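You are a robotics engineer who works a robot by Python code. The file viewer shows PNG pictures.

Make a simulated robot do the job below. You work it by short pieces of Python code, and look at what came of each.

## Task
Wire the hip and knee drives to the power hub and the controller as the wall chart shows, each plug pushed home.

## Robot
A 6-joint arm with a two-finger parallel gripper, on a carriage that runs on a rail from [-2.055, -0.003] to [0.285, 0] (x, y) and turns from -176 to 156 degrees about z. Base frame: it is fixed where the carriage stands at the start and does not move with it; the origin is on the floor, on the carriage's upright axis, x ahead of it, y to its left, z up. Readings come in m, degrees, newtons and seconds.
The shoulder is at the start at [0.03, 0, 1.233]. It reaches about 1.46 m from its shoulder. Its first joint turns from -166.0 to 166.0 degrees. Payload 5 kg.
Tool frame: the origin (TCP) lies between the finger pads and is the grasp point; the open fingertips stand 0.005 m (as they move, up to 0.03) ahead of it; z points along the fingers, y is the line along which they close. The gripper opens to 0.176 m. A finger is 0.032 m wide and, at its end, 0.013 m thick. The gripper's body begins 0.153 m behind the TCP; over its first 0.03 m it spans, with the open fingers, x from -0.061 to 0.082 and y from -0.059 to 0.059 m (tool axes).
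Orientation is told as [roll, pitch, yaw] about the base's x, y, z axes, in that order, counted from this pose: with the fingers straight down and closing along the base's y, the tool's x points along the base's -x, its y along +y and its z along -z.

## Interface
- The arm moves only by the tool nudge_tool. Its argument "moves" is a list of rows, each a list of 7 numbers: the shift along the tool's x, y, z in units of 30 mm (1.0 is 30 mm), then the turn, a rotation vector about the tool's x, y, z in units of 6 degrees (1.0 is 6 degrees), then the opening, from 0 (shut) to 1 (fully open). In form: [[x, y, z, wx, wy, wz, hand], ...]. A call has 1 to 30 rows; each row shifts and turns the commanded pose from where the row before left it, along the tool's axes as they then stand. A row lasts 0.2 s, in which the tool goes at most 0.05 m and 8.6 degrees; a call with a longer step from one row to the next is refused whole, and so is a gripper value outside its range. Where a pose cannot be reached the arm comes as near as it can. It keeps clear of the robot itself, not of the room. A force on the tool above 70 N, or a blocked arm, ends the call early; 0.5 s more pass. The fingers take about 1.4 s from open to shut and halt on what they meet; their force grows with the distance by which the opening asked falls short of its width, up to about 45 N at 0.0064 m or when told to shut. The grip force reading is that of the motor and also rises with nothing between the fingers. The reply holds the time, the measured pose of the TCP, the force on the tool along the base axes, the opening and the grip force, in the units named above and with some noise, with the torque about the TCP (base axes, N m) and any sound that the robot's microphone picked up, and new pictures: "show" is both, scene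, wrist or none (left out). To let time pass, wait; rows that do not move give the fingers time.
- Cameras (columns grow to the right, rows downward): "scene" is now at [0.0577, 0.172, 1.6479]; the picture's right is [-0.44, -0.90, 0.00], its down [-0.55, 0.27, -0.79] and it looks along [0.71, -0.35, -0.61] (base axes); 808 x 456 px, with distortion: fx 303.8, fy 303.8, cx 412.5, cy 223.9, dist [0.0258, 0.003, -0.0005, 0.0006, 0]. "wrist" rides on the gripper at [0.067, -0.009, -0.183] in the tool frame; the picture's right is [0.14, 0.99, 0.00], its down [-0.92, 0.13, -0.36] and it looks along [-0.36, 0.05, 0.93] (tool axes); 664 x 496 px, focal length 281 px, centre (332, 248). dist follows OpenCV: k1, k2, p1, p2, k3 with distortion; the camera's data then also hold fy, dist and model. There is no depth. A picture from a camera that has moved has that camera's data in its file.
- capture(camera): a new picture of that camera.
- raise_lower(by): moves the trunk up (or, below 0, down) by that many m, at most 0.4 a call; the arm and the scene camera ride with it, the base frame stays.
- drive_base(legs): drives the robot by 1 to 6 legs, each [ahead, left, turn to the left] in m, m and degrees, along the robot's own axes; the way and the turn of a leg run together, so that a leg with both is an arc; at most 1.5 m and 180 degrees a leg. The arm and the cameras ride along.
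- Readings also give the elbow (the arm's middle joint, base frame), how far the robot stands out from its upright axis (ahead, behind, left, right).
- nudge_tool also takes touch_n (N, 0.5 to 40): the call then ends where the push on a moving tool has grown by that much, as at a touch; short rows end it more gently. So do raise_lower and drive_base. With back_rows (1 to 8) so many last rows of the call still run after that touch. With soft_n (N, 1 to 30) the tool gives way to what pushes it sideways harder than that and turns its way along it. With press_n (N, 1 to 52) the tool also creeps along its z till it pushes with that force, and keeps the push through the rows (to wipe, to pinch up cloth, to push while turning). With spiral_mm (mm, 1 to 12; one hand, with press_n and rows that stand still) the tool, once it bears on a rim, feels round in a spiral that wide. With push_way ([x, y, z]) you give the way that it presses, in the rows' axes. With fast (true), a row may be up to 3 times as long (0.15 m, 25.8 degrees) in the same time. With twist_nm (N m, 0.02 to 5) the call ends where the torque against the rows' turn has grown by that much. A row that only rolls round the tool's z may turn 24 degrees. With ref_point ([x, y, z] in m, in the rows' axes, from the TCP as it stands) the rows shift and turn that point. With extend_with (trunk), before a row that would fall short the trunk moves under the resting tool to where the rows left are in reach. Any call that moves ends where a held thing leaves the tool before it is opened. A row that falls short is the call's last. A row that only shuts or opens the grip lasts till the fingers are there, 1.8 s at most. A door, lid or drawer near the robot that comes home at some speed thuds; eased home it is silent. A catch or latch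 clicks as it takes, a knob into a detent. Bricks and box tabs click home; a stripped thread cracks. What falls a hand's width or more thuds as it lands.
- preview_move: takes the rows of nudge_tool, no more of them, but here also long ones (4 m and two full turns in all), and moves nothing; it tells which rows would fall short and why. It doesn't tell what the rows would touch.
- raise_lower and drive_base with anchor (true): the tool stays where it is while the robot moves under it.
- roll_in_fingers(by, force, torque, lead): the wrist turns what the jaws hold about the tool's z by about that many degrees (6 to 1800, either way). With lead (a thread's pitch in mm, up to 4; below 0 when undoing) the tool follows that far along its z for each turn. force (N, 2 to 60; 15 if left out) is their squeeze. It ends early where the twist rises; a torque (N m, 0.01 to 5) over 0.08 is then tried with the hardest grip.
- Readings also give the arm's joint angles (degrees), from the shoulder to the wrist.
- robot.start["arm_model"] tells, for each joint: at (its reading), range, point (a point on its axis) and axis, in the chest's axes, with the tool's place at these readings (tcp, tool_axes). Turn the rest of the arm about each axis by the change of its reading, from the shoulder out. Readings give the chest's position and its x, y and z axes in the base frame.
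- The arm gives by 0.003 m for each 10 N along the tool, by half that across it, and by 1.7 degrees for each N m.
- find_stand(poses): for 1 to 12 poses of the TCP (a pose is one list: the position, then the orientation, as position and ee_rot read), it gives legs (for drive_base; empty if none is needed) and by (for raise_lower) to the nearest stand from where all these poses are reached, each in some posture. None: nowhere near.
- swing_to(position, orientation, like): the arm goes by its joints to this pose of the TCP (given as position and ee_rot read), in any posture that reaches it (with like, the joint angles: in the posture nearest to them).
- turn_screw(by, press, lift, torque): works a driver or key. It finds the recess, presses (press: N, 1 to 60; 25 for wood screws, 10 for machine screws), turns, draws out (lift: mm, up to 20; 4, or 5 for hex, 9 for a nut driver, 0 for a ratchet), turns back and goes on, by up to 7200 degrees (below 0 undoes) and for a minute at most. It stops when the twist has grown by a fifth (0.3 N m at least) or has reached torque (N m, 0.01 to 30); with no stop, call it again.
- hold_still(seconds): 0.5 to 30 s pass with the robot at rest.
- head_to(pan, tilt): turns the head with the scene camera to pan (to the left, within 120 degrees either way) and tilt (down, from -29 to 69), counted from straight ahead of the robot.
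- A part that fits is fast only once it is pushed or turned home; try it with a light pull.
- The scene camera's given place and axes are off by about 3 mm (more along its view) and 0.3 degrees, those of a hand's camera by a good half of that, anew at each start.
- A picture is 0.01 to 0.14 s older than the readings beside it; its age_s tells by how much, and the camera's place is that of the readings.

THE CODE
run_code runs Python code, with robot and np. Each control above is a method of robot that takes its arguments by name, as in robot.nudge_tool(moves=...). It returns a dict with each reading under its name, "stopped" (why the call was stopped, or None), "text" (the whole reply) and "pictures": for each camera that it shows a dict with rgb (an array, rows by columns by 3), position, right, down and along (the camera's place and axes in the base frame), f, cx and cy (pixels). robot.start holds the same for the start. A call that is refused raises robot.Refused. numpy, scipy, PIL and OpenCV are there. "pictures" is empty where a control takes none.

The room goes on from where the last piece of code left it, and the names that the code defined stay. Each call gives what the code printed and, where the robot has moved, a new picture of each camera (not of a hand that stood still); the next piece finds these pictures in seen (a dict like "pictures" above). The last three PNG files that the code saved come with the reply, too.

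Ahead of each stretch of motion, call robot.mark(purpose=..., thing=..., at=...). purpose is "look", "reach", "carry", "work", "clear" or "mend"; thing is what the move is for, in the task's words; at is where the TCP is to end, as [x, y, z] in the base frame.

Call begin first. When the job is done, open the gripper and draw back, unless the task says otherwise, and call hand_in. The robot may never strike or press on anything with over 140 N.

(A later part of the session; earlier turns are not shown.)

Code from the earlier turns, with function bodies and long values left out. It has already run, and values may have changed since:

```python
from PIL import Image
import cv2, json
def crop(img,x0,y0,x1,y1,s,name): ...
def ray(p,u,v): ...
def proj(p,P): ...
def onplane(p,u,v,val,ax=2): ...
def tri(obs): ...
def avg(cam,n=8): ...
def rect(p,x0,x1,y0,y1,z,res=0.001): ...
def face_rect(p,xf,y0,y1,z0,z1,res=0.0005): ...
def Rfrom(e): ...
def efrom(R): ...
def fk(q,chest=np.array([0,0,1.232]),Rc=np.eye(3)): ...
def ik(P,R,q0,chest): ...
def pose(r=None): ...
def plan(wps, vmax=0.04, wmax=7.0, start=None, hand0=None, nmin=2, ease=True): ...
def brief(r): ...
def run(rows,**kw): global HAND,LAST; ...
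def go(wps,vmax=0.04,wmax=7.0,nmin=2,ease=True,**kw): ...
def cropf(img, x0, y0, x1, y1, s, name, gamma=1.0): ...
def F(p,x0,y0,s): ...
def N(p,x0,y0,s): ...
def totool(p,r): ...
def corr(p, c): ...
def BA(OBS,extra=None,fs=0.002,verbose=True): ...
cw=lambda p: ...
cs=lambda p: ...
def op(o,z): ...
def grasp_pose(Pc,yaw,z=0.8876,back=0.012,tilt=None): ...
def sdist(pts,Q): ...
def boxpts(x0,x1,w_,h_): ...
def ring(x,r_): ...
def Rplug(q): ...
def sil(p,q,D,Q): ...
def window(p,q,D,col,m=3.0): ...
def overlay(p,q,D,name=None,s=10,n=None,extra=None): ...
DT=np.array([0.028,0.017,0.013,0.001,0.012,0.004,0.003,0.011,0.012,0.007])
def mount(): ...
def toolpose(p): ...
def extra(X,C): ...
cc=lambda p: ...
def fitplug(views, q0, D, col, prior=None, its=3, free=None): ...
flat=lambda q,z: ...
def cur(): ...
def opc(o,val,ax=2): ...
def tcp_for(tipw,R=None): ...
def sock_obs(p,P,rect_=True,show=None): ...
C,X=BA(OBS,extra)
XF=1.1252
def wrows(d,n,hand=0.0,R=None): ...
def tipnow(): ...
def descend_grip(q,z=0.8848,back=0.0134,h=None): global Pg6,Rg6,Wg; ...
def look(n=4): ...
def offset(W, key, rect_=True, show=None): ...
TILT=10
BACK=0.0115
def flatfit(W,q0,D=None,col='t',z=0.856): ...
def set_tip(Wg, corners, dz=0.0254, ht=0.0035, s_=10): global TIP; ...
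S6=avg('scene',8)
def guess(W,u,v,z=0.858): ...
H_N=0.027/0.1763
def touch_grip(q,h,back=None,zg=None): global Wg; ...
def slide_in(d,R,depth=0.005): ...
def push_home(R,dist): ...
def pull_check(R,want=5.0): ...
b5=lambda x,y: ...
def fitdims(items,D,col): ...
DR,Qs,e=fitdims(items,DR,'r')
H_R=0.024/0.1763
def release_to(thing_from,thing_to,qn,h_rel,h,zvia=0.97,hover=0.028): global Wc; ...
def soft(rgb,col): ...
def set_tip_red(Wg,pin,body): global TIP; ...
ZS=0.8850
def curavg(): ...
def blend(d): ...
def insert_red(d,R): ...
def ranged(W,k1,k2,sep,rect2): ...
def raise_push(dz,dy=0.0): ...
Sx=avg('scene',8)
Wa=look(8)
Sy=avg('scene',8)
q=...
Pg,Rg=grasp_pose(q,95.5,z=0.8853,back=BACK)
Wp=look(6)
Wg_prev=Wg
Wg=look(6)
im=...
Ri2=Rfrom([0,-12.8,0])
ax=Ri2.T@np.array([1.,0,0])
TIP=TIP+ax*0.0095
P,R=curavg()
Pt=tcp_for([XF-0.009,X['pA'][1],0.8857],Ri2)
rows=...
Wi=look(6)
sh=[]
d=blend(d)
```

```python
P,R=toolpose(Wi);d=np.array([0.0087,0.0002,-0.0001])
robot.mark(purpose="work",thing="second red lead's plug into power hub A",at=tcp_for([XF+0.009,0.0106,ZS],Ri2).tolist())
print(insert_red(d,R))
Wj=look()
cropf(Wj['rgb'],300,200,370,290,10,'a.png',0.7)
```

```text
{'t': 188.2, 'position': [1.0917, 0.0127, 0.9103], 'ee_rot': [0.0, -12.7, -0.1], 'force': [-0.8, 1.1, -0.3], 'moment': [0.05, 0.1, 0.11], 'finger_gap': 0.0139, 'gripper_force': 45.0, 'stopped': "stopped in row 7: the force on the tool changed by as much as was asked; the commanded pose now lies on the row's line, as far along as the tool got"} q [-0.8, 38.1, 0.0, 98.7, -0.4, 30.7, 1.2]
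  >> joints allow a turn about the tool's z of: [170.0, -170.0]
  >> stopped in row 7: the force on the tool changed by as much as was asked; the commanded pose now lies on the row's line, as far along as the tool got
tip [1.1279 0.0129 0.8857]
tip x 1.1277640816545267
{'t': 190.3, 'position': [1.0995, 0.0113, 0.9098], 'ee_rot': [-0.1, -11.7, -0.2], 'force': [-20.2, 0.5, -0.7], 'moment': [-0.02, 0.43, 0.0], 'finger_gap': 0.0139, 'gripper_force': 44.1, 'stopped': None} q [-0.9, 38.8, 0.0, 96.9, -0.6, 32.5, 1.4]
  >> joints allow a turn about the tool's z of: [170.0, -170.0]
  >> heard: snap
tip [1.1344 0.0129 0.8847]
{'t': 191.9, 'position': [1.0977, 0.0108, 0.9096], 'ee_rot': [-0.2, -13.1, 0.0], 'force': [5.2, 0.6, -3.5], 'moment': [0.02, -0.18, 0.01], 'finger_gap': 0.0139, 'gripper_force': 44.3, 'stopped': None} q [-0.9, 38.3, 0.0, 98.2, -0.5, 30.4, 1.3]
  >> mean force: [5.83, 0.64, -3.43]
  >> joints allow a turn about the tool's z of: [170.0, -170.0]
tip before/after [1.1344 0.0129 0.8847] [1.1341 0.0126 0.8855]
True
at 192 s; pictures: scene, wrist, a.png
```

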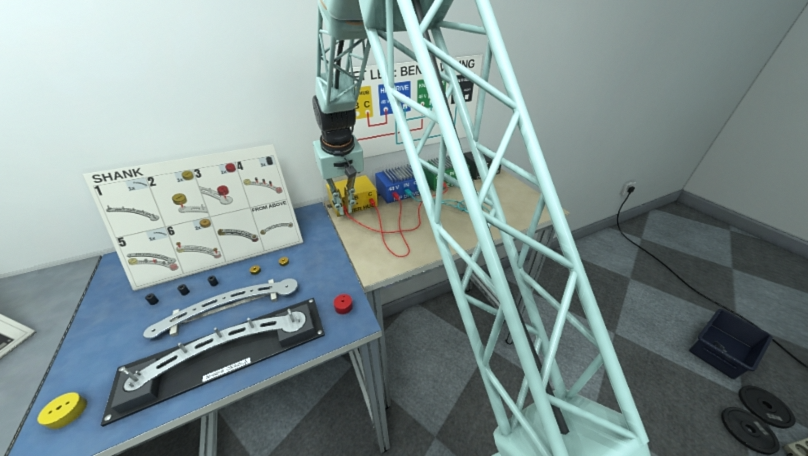

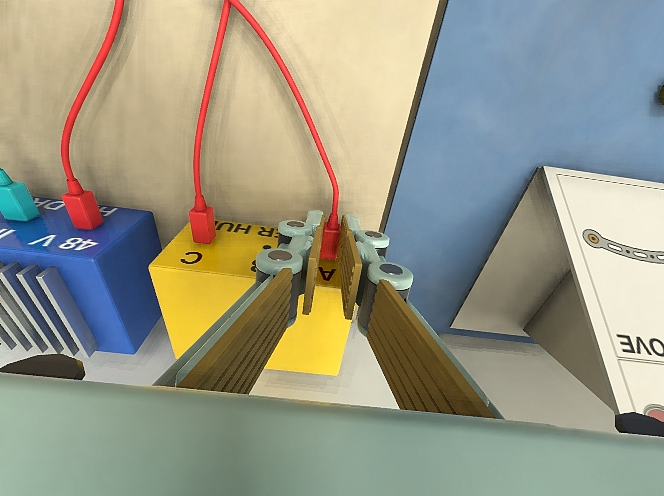

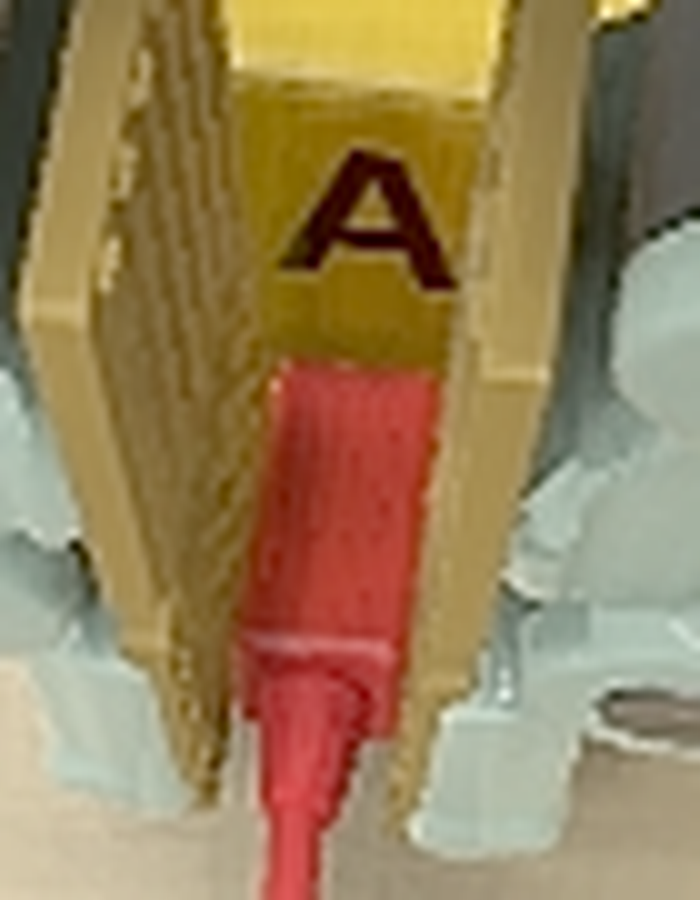

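```python
Pe=[0.90,-0.29,1.04]
robot.mark(purpose="clear",thing="plug in power hub A",at=Pe)
run([[0,0,0,0,0,0,H_N]])
Wc=look(3);P,R=curavg()
run(plan([(P+[-0.02,0,0.038],Ri2,H_N),([1.0,-0.06,1.01],Rfrom([0,-13,0]),0.35),(Pe,Rfrom([0,-13,0]),1.0)],vmax=0.035,start=(P,R)))
Wf=look(8);Sf=avg('scene',8);Sf['cam']=0
cropf(Wf['rgb'],60,110,600,400,3,'a.png')
crop(Sf['rgb'],315,140,535,275,6,'b.png')
cropf(Wc['rgb'],285,195,385,305,6,'c.png',0.7)
```

```text
{'t': 193.6, 'position': [1.0977, 0.0108, 0.9094], 'ee_rot': [0.1, -13.0, -0.1], 'force': [1.4, -0.2, 0.3], 'moment': [0.01, -0.02, 0.0], 'finger_gap': 0.0267, 'gripper_force': 0.0, 'stopped': None} q [-0.8, 38.4, 0.0, 98.2, -0.1, 30.4, 1.0]
  >> mean force: [0.1, 0.21, -0.05]
  >> joints allow a turn about the tool's z of: [170.0, -170.0]
{'t': 196.7, 'position': [0.898, -0.2906, 1.0432], 'ee_rot': [0.1, -12.9, -0.2], 'force': [-0.7, 0.3, 0.1], 'moment': [0.0, 0.02, -0.01], 'finger_gap': 0.1757, 'gripper_force': 0.0, 'stopped': None} q [26.0, 21.7, 0.0, 110.4, 9.6, 36.6, -33.0]
  >> joints allow a turn about the tool's z of: [200.0, -140.0]
at 197 s; pictures: scene, wrist, a.png, b.png, c.png
```

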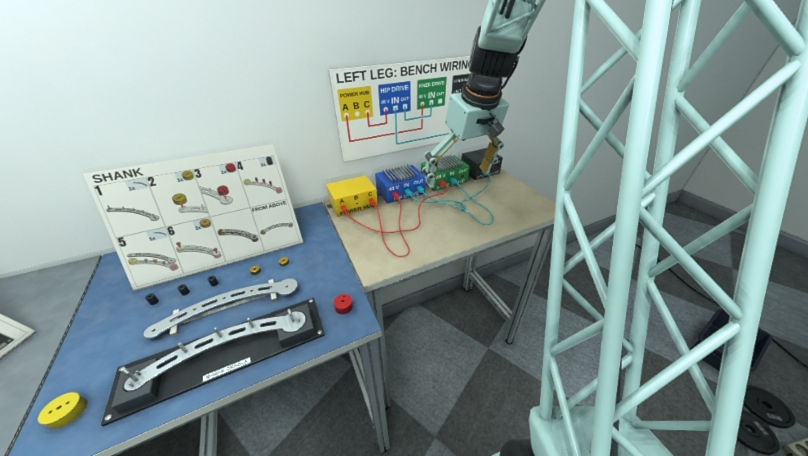

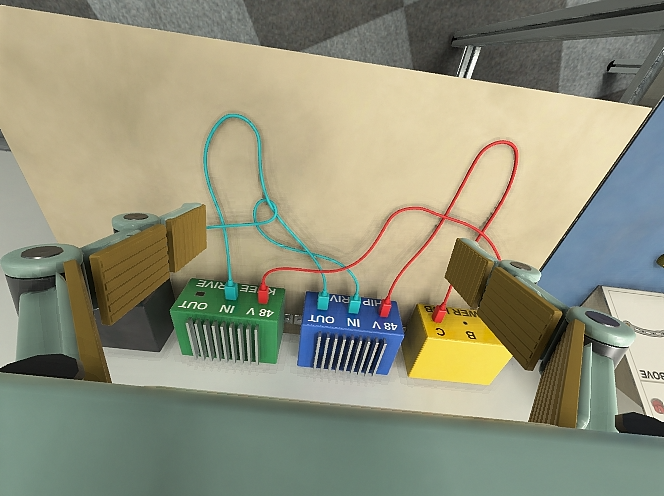

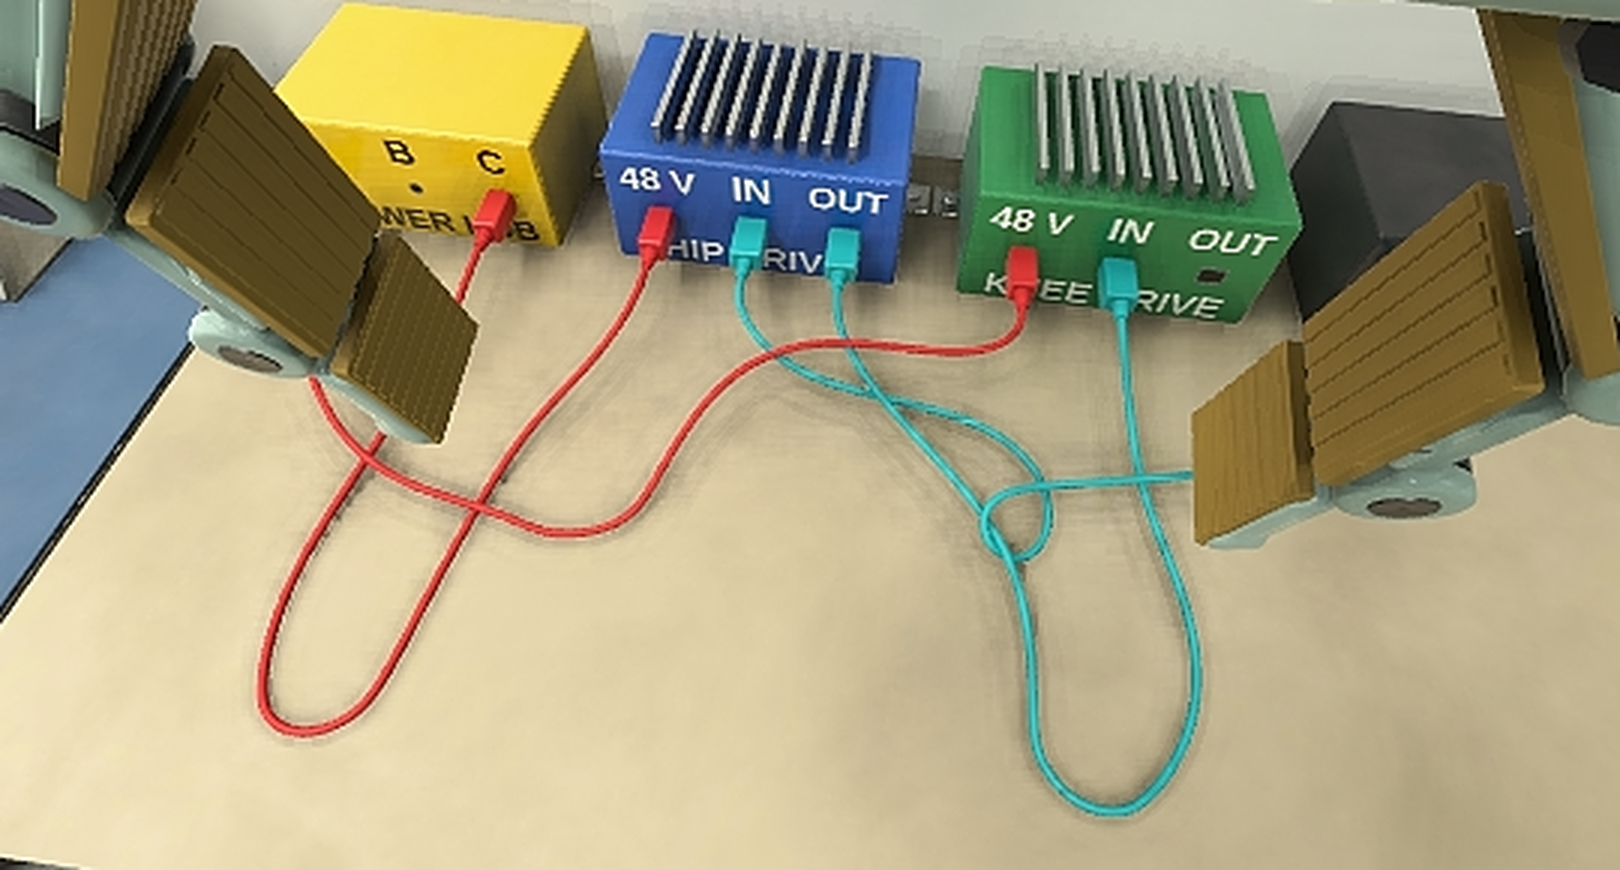

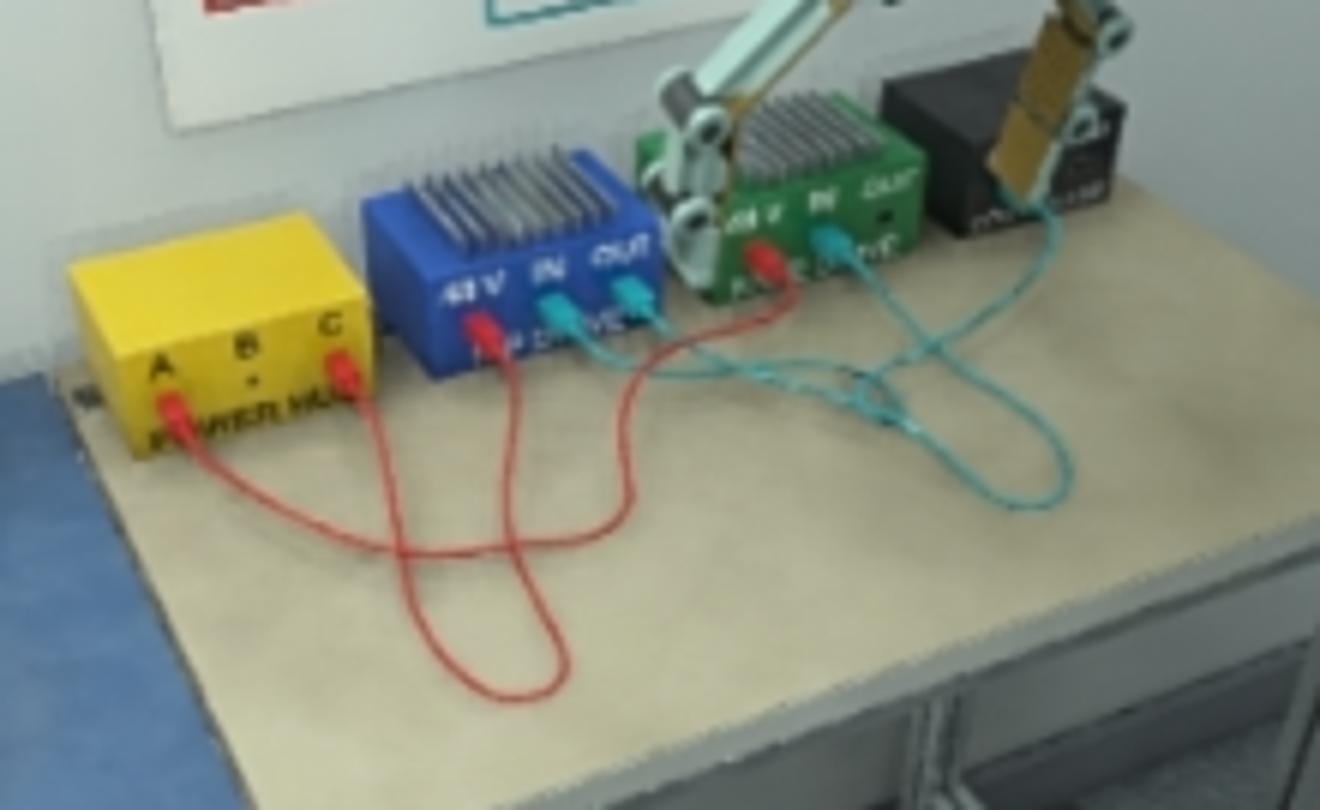

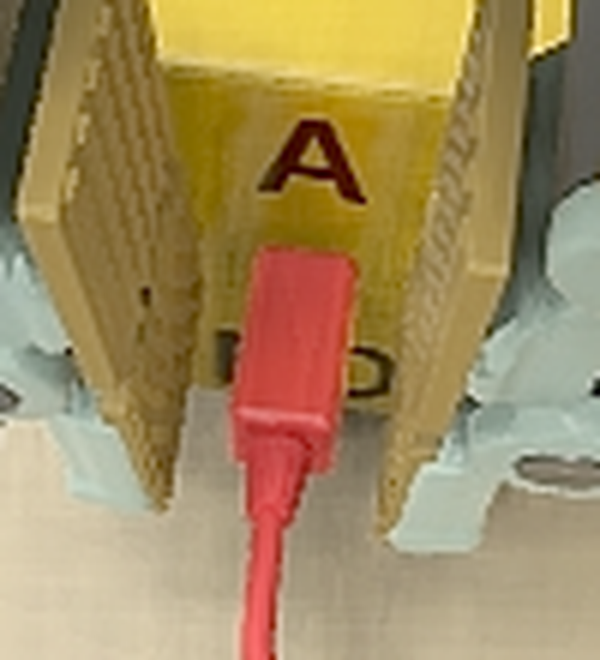

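```python
ims=[]
for k,D,col,W in [('pA',DR,'r',Wc),('pC',DR,'r',Wf),('h48',DR,'r',Wf),('hIN',DT,'t',Wf),('hOUT',DT,'t',Wf),('k48',DR,'r',Wf),('kIN',DT,'t',Wf)]:
    q0=np.array([XF-D[0]/2,X[k][1]+0.0005,0.8846,0,0,0])
    q,e=fitplug([cc(W)],q0,D,col,(q0,np.array([1,1,0.00002,1,0.05,1])));print(k,'gap mm',round((XF-q[0]-D[0]/2)*1000,1))
    ims.append(cv2.resize(overlay(cc(W),q0,D[:7]),(330,330)))
q0=np.array([XF-DT[0]/2,X['cL'][1],0.8846,0,0,0])
for S in (S6,Sy): 
    q,e=fitplug([cc(S)],q0,DT,'t',(q0,np.array([1,1,0.00002,0.05,0.05,0.05])));print('cL',q[:3])
ims.append(cv2.resize(overlay(cc(Sy),q0,DT[:7]),(330,330)))
Image.fromarray(np.vstack([np.hstack(ims[:4]),np.hstack(ims[4:])])).save('a.png')
crop(Sf['rgb'],465,160,505,190,20,'b.png')
```

```text
pA gap mm 1.0
pC gap mm 1.2
h48 gap mm -2.1
hIN gap mm -12.0
hOUT gap mm -11.8
k48 gap mm 0.7
kIN gap mm -11.2
cL [ 1.1251 -0.5712  0.8846]
cL [ 1.1248 -0.5711  0.8846]
at 197 s; pictures: a.png, b.png
```

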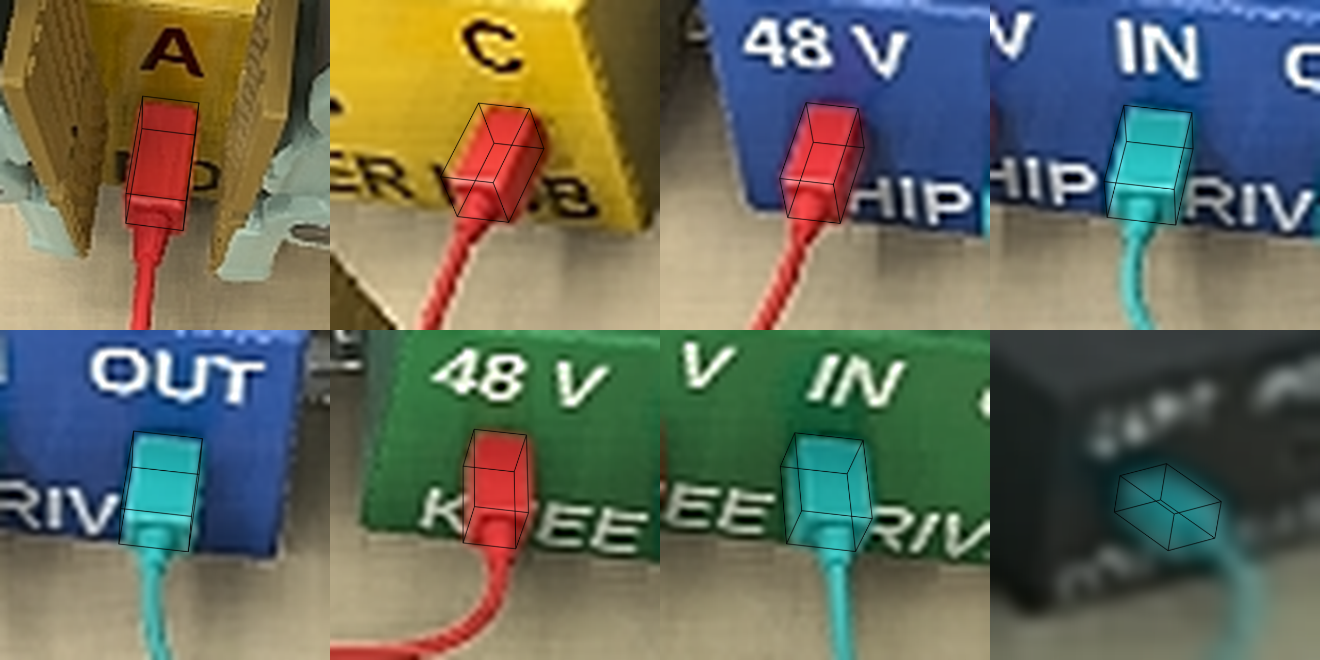

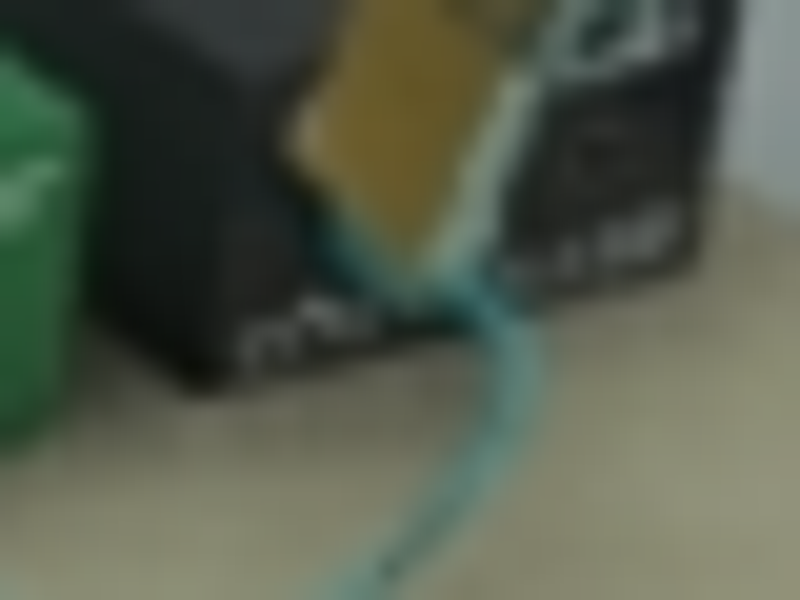

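Request:
hand_in()

```text
Handed in.
```

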